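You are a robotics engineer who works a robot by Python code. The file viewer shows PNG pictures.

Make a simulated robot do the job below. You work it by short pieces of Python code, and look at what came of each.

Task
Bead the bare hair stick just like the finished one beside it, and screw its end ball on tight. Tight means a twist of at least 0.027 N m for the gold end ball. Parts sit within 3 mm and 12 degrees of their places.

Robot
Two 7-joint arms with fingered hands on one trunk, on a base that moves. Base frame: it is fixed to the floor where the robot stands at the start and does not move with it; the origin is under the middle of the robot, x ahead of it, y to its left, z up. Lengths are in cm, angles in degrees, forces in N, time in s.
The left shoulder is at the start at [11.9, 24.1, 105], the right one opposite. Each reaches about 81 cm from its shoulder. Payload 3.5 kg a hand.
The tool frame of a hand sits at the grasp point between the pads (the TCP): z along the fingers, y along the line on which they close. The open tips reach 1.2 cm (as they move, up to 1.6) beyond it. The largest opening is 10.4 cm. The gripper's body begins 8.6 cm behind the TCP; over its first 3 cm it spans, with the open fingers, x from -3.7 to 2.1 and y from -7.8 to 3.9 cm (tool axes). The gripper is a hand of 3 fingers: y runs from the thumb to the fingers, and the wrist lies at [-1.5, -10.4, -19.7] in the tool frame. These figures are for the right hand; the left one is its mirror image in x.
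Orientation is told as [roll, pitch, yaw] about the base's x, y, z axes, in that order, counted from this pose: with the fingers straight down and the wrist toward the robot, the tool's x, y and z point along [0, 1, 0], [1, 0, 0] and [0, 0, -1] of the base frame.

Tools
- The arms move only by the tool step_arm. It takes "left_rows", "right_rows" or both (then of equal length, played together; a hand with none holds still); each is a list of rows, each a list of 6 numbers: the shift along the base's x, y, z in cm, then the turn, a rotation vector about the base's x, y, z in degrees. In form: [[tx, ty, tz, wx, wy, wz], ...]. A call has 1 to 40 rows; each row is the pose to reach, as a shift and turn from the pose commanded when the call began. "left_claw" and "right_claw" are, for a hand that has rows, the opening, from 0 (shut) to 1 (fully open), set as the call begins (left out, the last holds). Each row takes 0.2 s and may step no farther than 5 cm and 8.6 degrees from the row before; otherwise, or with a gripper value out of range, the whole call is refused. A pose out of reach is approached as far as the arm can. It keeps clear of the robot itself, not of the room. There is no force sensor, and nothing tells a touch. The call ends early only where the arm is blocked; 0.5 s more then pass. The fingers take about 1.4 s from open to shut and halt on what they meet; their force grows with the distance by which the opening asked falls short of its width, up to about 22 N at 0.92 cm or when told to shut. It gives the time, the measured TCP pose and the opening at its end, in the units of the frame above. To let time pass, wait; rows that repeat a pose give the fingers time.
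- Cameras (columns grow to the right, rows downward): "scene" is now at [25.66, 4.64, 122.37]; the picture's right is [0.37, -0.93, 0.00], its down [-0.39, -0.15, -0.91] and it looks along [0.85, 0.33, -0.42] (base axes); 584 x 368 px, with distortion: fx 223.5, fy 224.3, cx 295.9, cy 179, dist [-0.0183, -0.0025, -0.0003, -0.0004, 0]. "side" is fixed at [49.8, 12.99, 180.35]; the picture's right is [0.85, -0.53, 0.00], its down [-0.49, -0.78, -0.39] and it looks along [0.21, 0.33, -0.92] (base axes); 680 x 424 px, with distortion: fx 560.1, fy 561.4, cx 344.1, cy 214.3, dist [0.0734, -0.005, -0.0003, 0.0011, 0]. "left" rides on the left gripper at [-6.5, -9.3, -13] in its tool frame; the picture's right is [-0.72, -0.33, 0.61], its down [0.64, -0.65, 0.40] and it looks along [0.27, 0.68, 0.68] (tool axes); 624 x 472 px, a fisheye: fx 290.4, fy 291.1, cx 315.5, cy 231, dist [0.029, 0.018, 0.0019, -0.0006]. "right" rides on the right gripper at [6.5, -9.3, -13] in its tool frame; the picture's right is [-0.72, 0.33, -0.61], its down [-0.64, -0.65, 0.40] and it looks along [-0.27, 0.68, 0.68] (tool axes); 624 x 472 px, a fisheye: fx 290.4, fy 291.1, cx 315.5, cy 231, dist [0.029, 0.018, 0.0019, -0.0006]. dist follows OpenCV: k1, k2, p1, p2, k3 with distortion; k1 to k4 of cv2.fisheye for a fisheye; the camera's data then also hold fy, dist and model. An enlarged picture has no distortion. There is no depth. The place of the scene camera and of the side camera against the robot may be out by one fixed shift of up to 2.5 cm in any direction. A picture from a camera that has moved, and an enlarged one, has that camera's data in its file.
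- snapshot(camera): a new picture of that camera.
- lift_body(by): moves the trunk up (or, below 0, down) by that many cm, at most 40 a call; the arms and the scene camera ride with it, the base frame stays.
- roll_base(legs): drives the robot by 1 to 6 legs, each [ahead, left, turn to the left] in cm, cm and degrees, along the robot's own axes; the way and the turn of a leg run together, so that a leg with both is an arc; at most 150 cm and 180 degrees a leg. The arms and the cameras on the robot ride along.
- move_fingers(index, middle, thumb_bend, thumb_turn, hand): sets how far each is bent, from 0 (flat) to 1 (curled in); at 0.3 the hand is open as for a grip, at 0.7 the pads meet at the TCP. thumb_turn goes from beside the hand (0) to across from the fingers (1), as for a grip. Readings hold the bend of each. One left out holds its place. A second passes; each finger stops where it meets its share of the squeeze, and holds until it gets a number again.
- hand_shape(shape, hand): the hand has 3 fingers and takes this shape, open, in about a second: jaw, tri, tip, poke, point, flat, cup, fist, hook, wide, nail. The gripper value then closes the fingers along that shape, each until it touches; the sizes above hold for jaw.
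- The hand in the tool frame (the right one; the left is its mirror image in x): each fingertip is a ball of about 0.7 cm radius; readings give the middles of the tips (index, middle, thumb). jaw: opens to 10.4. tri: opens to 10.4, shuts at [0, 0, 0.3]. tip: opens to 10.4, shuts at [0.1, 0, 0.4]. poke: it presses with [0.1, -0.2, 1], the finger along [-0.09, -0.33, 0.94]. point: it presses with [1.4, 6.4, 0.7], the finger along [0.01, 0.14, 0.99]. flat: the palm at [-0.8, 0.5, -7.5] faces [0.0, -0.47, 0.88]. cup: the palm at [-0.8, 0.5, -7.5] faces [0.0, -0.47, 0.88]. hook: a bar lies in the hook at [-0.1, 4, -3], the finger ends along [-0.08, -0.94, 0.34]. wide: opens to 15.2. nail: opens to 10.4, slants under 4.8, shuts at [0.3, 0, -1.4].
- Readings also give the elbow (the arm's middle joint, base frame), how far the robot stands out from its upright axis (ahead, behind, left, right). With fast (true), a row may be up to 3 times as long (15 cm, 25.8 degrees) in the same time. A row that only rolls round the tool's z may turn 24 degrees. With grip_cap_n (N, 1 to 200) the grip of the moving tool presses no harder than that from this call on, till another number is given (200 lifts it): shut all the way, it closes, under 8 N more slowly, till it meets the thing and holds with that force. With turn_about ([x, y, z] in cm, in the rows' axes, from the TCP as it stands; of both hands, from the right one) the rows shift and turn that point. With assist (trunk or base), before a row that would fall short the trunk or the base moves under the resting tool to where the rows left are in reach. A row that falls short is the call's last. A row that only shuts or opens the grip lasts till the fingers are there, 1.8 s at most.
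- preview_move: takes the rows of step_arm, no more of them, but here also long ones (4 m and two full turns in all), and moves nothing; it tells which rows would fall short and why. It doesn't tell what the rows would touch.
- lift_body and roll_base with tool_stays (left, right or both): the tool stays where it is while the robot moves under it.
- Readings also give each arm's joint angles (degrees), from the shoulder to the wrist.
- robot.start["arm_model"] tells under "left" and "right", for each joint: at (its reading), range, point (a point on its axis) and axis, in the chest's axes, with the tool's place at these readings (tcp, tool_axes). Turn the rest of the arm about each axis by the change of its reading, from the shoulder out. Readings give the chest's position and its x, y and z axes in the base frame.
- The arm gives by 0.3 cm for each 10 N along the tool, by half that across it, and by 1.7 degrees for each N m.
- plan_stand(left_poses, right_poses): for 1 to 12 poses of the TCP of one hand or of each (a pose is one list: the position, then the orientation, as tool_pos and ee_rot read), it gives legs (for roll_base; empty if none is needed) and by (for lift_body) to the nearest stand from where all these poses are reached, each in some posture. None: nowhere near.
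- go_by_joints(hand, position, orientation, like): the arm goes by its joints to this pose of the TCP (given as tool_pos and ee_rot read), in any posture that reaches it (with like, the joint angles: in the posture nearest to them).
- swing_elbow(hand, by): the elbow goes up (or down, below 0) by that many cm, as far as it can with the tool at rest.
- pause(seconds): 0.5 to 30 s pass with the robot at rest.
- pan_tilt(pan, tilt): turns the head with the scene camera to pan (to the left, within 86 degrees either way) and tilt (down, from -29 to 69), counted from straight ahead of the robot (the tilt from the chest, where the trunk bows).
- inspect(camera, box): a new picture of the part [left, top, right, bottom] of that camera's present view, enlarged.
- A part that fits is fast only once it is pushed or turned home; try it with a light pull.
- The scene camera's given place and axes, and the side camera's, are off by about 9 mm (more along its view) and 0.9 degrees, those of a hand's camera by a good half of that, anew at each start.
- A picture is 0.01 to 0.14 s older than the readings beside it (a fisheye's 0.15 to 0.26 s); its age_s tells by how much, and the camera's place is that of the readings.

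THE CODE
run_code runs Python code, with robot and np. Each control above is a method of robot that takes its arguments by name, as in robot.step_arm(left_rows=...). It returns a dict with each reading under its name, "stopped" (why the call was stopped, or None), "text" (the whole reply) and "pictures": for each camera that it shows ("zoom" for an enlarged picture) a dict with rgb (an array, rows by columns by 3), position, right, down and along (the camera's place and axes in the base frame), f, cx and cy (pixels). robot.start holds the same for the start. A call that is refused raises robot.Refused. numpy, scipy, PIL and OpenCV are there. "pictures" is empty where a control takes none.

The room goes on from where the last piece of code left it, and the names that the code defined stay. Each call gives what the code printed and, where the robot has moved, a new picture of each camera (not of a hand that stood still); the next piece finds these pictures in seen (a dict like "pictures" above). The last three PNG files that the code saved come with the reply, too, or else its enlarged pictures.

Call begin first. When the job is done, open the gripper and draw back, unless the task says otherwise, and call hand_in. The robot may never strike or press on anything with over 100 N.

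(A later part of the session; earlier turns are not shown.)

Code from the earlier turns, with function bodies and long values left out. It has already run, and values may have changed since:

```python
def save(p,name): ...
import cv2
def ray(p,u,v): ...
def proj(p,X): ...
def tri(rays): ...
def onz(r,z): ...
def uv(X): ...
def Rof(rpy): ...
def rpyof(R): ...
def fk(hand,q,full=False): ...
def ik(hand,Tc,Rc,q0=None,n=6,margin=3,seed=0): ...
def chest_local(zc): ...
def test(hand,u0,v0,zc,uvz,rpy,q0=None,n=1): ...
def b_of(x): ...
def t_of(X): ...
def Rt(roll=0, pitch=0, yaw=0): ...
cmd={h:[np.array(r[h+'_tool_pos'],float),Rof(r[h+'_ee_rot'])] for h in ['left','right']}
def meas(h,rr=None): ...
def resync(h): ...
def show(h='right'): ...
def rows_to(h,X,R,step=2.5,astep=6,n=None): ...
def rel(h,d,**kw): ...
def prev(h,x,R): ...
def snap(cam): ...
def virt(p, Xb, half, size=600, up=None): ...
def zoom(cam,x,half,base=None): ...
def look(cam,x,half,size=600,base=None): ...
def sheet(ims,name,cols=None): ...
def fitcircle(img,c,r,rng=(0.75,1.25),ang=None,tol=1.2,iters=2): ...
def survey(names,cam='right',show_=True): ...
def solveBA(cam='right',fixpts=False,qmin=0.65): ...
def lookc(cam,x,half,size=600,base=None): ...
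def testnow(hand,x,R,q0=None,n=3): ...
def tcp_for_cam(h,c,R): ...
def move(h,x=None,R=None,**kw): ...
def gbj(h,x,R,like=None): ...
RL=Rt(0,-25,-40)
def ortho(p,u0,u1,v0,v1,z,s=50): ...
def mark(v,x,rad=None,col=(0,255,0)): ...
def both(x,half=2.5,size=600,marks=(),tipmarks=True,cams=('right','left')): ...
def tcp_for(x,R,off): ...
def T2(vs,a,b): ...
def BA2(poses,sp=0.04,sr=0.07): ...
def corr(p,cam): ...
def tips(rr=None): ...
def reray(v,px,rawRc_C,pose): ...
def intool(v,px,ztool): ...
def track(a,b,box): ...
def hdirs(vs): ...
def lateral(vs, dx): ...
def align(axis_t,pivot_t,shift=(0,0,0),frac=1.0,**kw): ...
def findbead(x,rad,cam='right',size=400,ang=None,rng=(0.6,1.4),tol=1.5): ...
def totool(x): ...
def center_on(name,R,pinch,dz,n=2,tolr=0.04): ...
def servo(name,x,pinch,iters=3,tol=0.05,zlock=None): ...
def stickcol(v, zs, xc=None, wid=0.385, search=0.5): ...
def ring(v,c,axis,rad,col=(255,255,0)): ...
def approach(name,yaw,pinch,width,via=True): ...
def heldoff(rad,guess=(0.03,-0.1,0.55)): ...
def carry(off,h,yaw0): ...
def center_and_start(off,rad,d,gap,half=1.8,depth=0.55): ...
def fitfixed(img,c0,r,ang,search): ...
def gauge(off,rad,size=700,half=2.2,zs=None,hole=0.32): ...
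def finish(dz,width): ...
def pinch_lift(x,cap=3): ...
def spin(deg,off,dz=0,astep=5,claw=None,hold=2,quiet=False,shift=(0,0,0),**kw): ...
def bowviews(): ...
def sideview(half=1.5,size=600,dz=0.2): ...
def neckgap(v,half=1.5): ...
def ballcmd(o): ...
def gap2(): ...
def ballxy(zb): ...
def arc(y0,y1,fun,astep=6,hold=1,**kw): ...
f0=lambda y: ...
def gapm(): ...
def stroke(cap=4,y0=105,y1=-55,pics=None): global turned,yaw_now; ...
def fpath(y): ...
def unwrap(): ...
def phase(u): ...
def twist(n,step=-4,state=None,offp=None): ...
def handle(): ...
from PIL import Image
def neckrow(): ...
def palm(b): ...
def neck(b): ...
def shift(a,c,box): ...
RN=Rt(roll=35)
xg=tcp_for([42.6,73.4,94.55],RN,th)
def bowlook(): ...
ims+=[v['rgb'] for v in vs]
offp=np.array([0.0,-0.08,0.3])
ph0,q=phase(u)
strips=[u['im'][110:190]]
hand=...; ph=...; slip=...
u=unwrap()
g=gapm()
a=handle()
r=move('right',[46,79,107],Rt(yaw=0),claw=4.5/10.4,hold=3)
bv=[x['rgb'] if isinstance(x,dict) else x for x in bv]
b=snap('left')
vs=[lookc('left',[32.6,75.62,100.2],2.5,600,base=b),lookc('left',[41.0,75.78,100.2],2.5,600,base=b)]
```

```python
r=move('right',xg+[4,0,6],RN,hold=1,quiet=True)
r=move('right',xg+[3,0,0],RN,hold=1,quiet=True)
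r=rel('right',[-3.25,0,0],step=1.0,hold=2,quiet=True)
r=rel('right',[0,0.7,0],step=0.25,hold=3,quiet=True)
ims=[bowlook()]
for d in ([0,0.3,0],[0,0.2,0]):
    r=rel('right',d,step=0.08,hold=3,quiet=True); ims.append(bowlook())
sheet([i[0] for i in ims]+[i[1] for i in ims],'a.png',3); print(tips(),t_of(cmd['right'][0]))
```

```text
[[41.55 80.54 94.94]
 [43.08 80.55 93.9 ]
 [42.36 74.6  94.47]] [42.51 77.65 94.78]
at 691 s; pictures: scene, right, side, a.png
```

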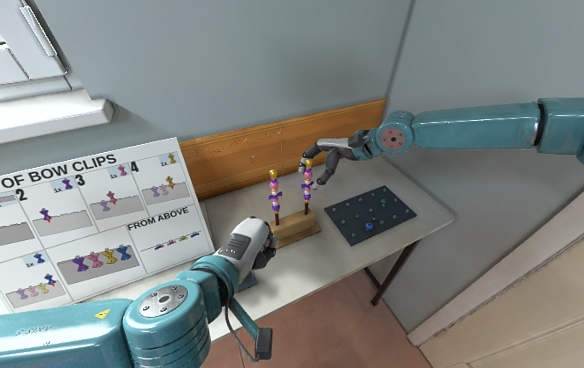

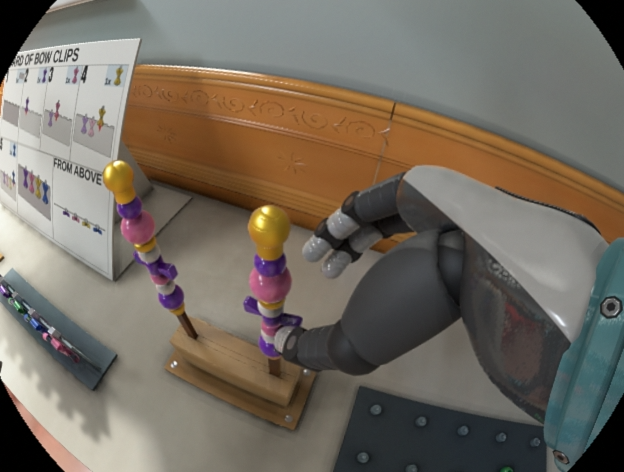

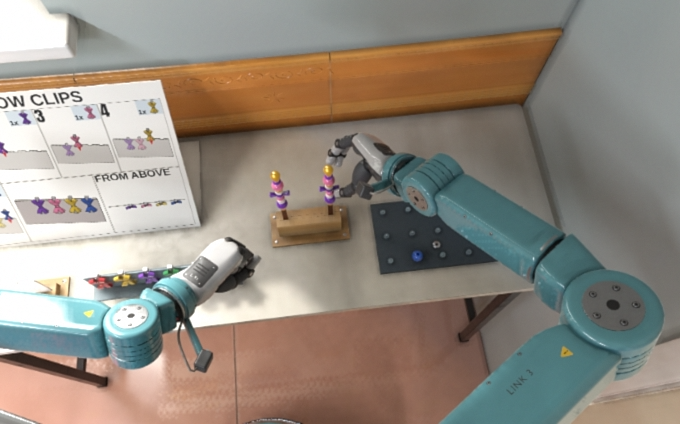

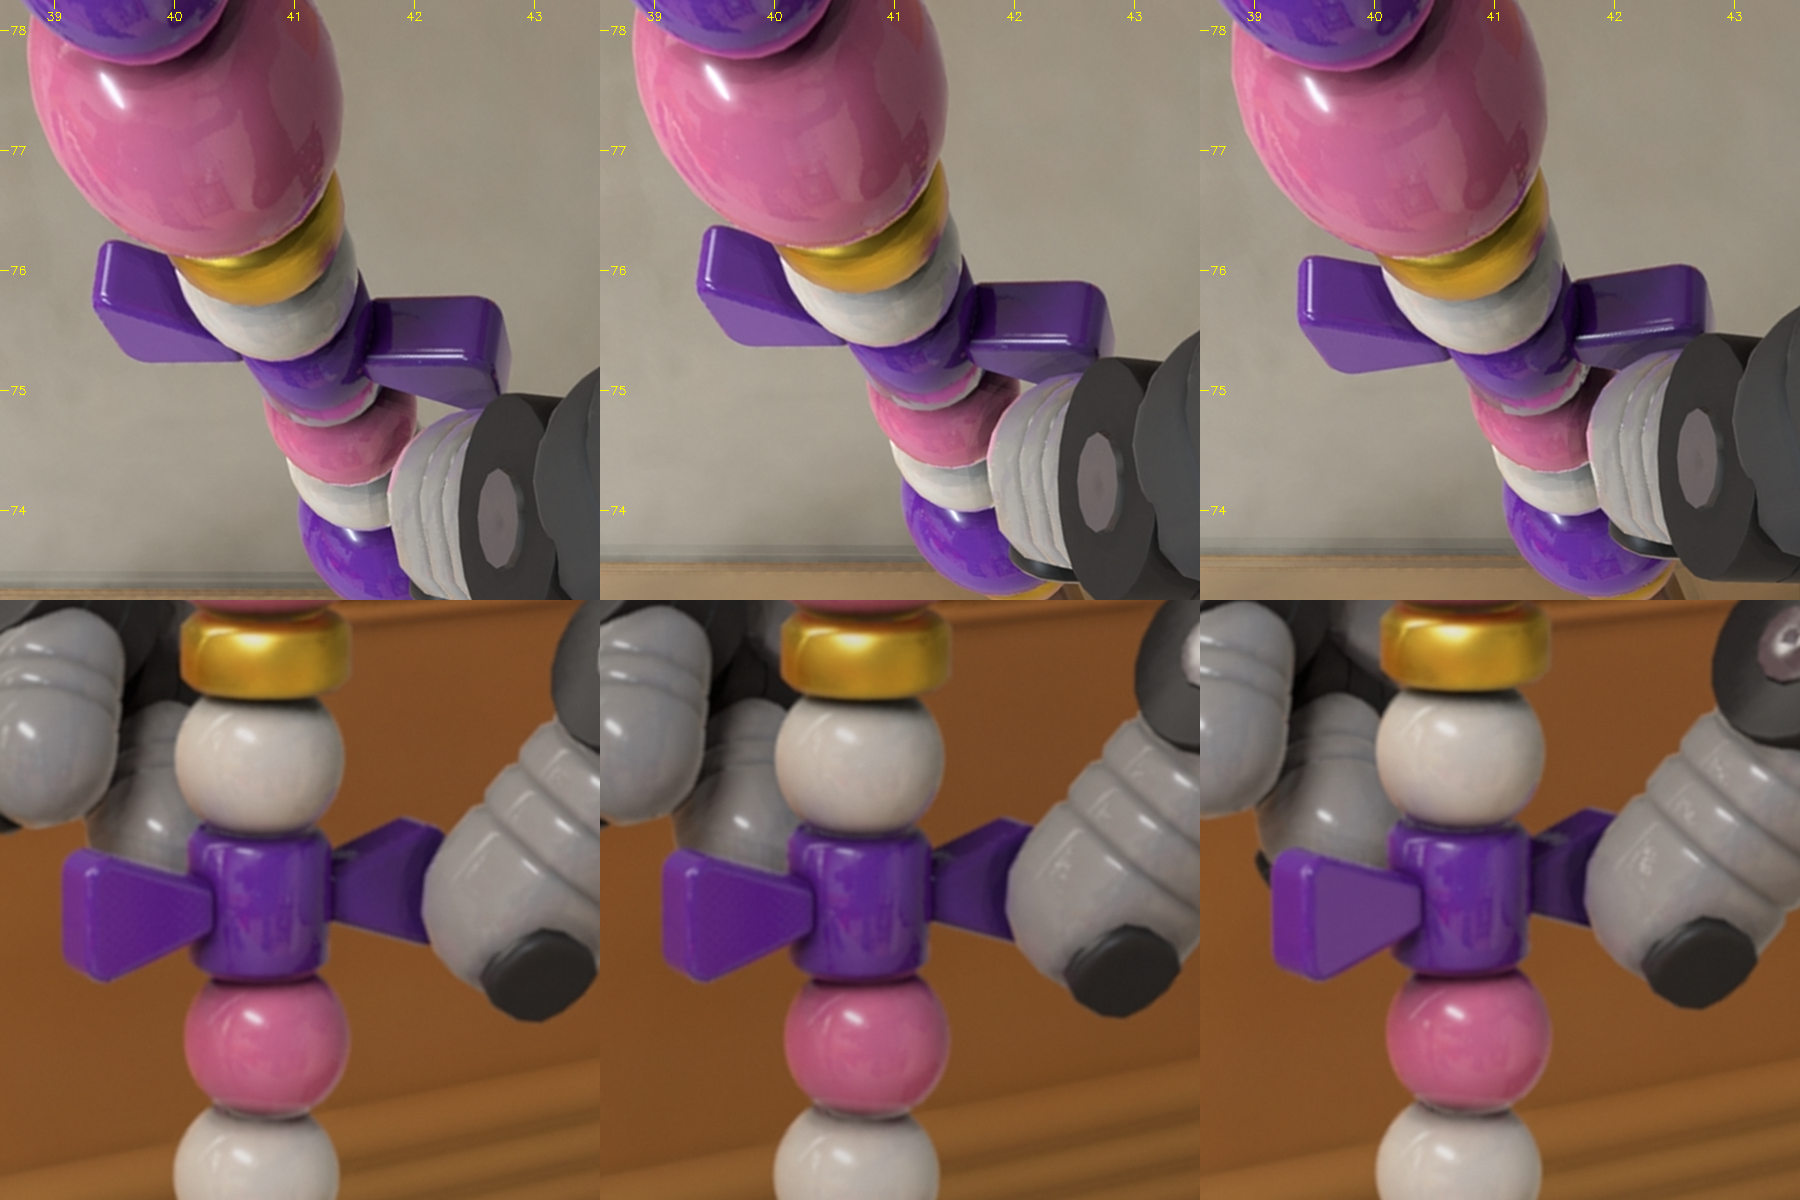

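```python
r=rel('right',[0,-1.0,0],step=0.4,hold=1,quiet=True)
r=rel('right',[4,0,0],step=1.5,hold=1,quiet=True)
r=rel('right',[1,1,11],hold=1,quiet=True)
r=move('right',[46,79,107],Rt(yaw=0),hold=3)
robot.pause(seconds=3)
bv=bowviews(); bv=[x['rgb'] if isinstance(x,dict) else x for x in bv]
sheet(bv,'a.png',2)
print(prev('left',[24,60,120],Rt(0,-35,-55)))
print(prev('left',[25.97,62,104],RL))
```

```text
right t 695.9 pos [ 45.99  79.13 106.96] cmd [ 46.  79. 107.] rot [-0.2  0.4  0.1] w 4.47 q [ 121.   54. -110.  102.   75.  -62.   52.] elb [ 65.  47. 128.] stop None
every row is in reach
left fingertips at the last pose, as now bent (base frame): [[44.2, 42.2, 124.4], [43.9, 43.8, 124.3], [48.6, 41.5, 122.6]]
every row is in reach
left fingertips at the last pose, as now bent (base frame): [[48.0, 42.6, 109.0], [47.3, 44.0, 108.9], [52.1, 42.8, 106.5]]
at 699 s; pictures: scene, right, side, a.png
```

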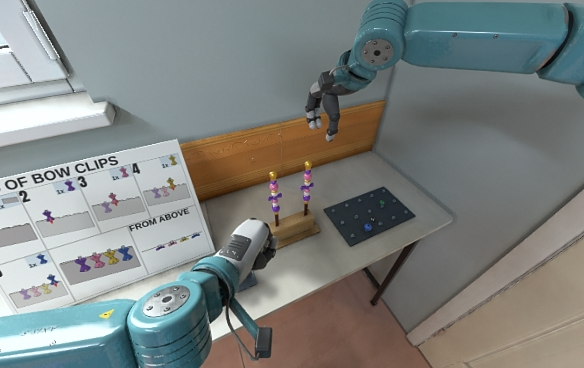

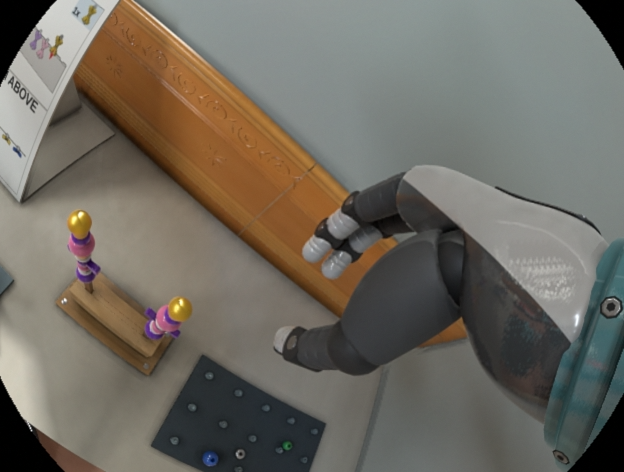

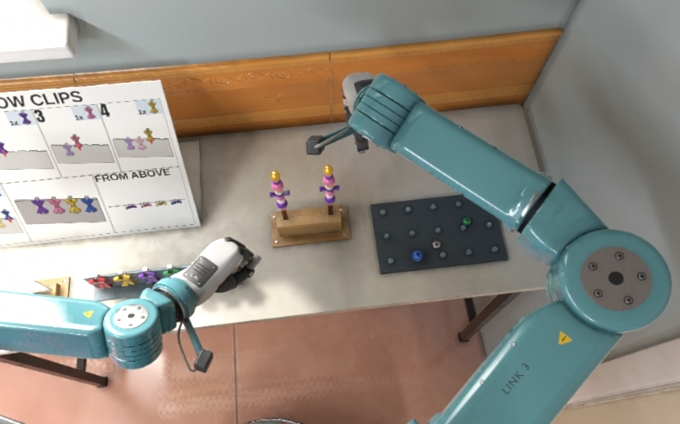

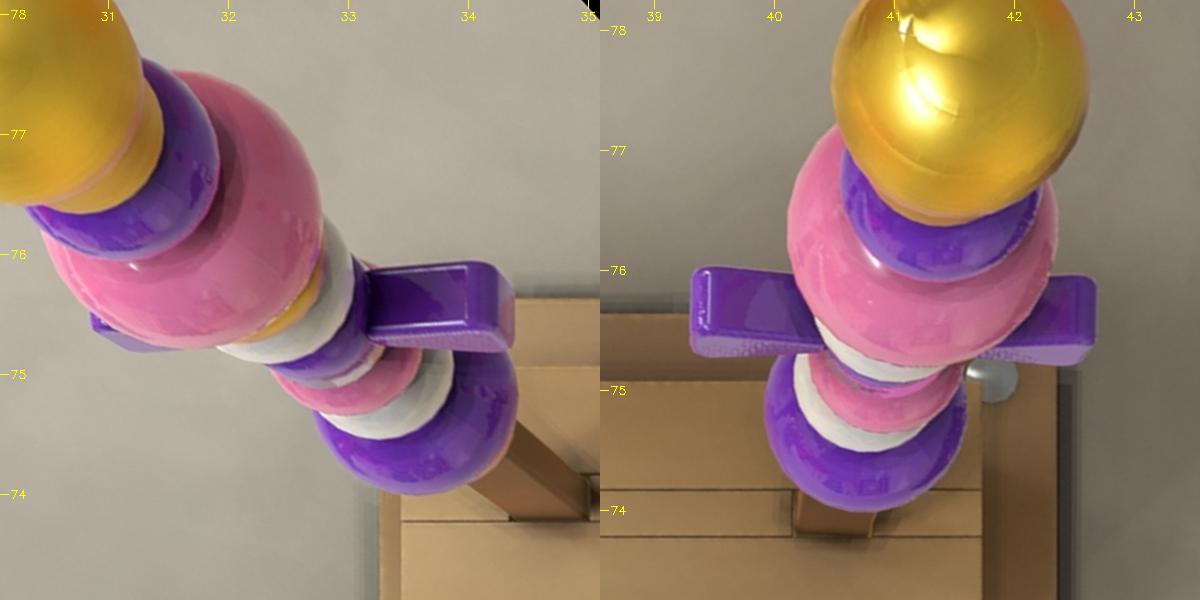

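```python
r=move('right',[54,72,118],Rt(yaw=0),claw=1.0,hold=2,quiet=True,grip_cap_n=200)
r=move('left',[25.97,62,104],RL,hold=2,quiet=True)
b=snap('left')
v1=lookc('left',[36.8,75.7,92],12,900,base=b)
r=move('left',[24,60,120],Rt(0,-35,-55),hold=2)
r=robot.hand_shape(shape='jaw',hand='left'); print(r['stopped'])
r=robot.hand_shape(shape='jaw',hand='right'); print(r['stopped'])
z=robot.inspect(camera='scene',box=[245,155,345,255])['pictures']['zoom']['rgb']
z=cv2.resize(z,(int(z.shape[1]*900/z.shape[0]),900))
Image.fromarray(np.hstack([v1['rgb'],z])).save('a.png')
```

```text
left t 704.7 pos [ 23.95  60.03 120.1 ] cmd [ 24.  60. 120.] rot [  0.2 -35.  -55. ] w 9.63 q [102.  32. -71. 137.  48. -60.  64.] elb [-20.  56. 124.] stop None
None
None
at 707 s; pictures: scene, right, left, side
```

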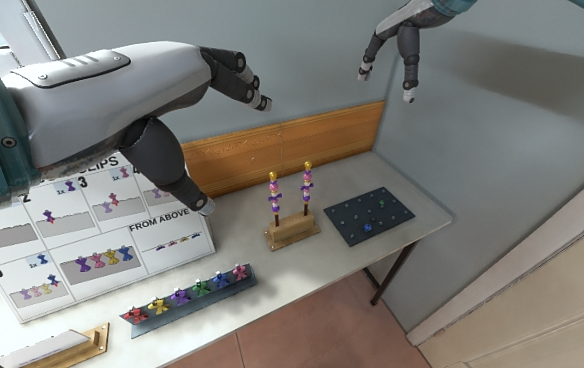

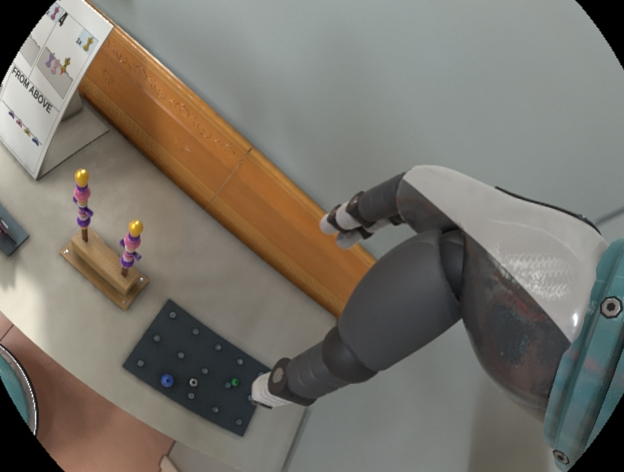

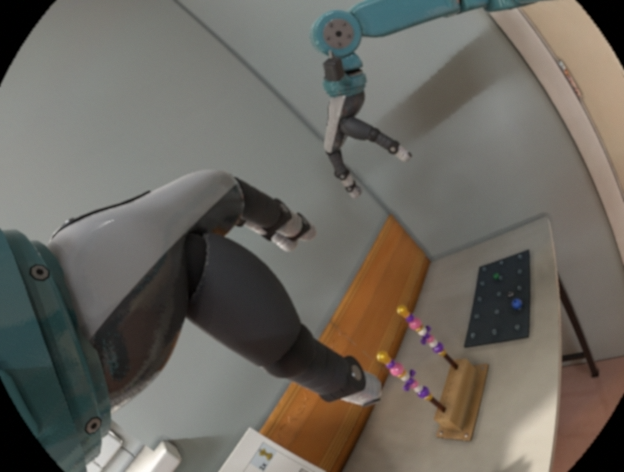

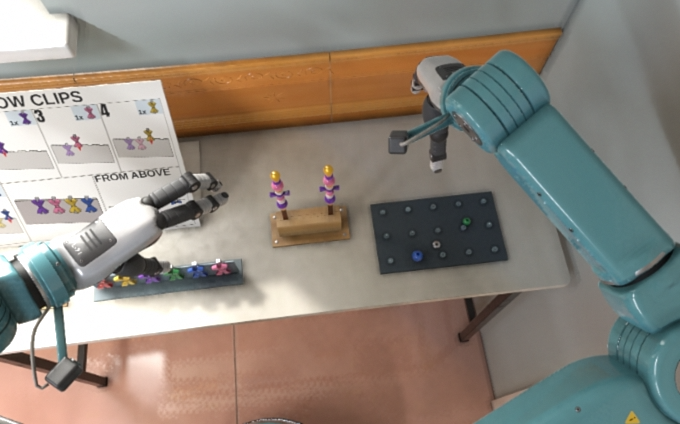

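View /tmp/a.png

```text
The path /tmp/a.png does not exist. Please provide a valid path.
```

```python
import os; print(os.getcwd())
sheet([v1['rgb'],cv2.resize(z,(900,900))],'final.png',2)
```

```text
/workdir/runs/start0
at 707 s; pictures: final.png
```

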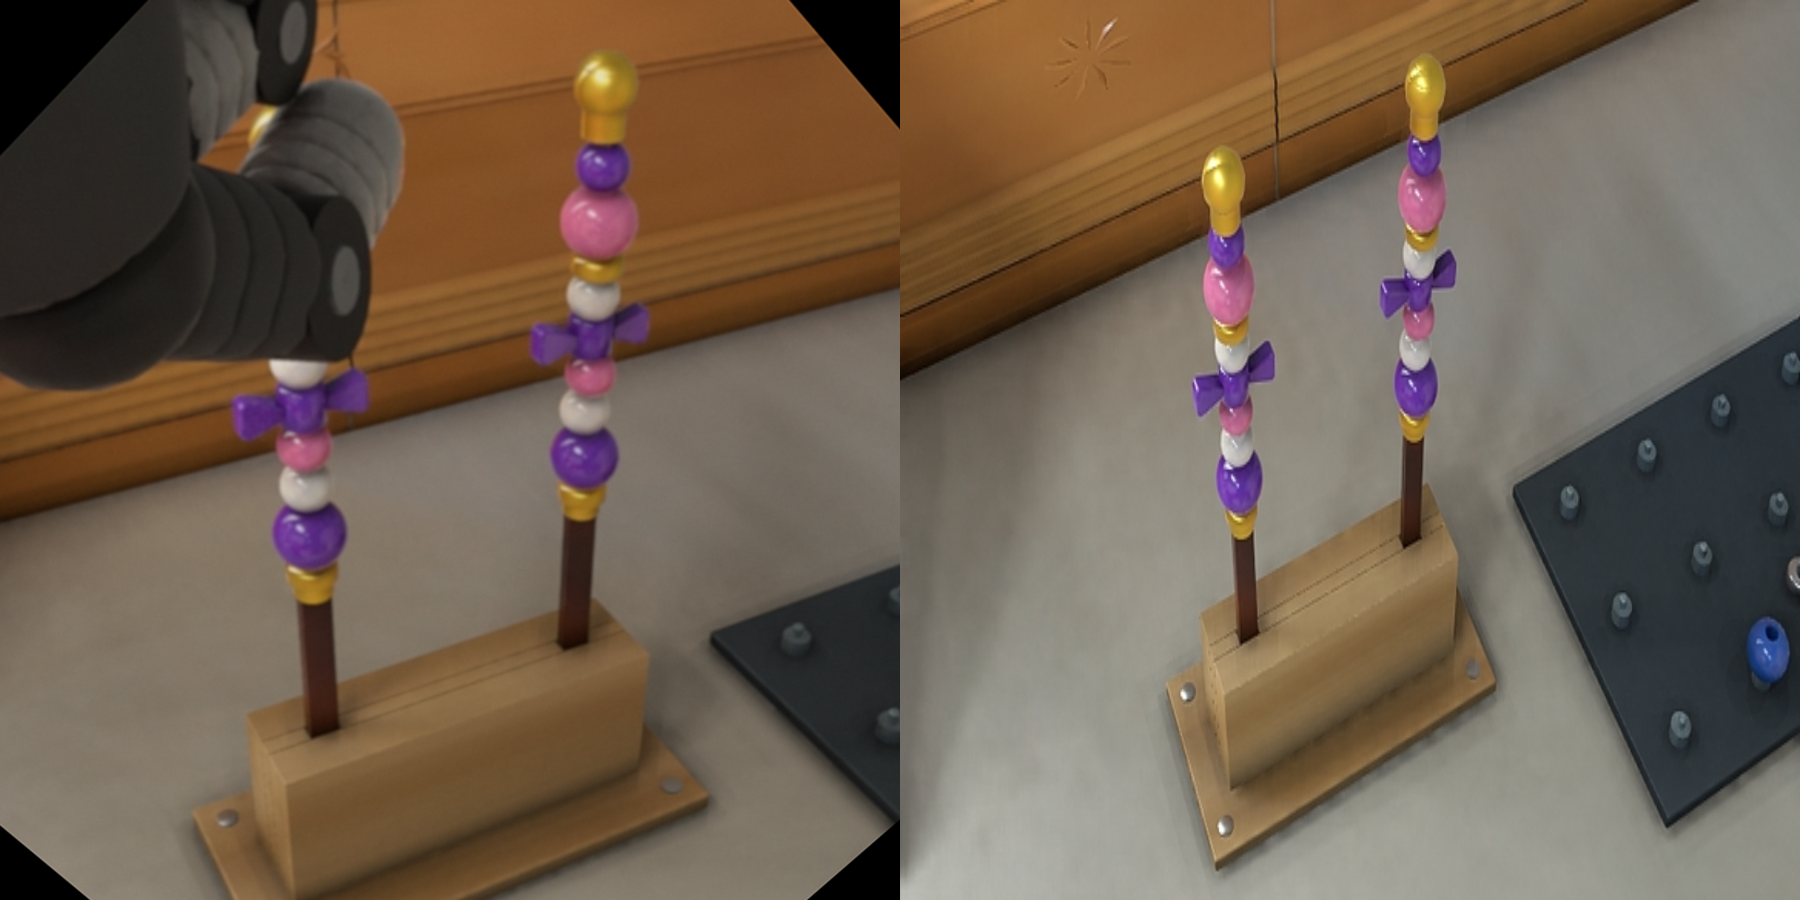

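Request:
hand_in()

```text
Handed in.
```

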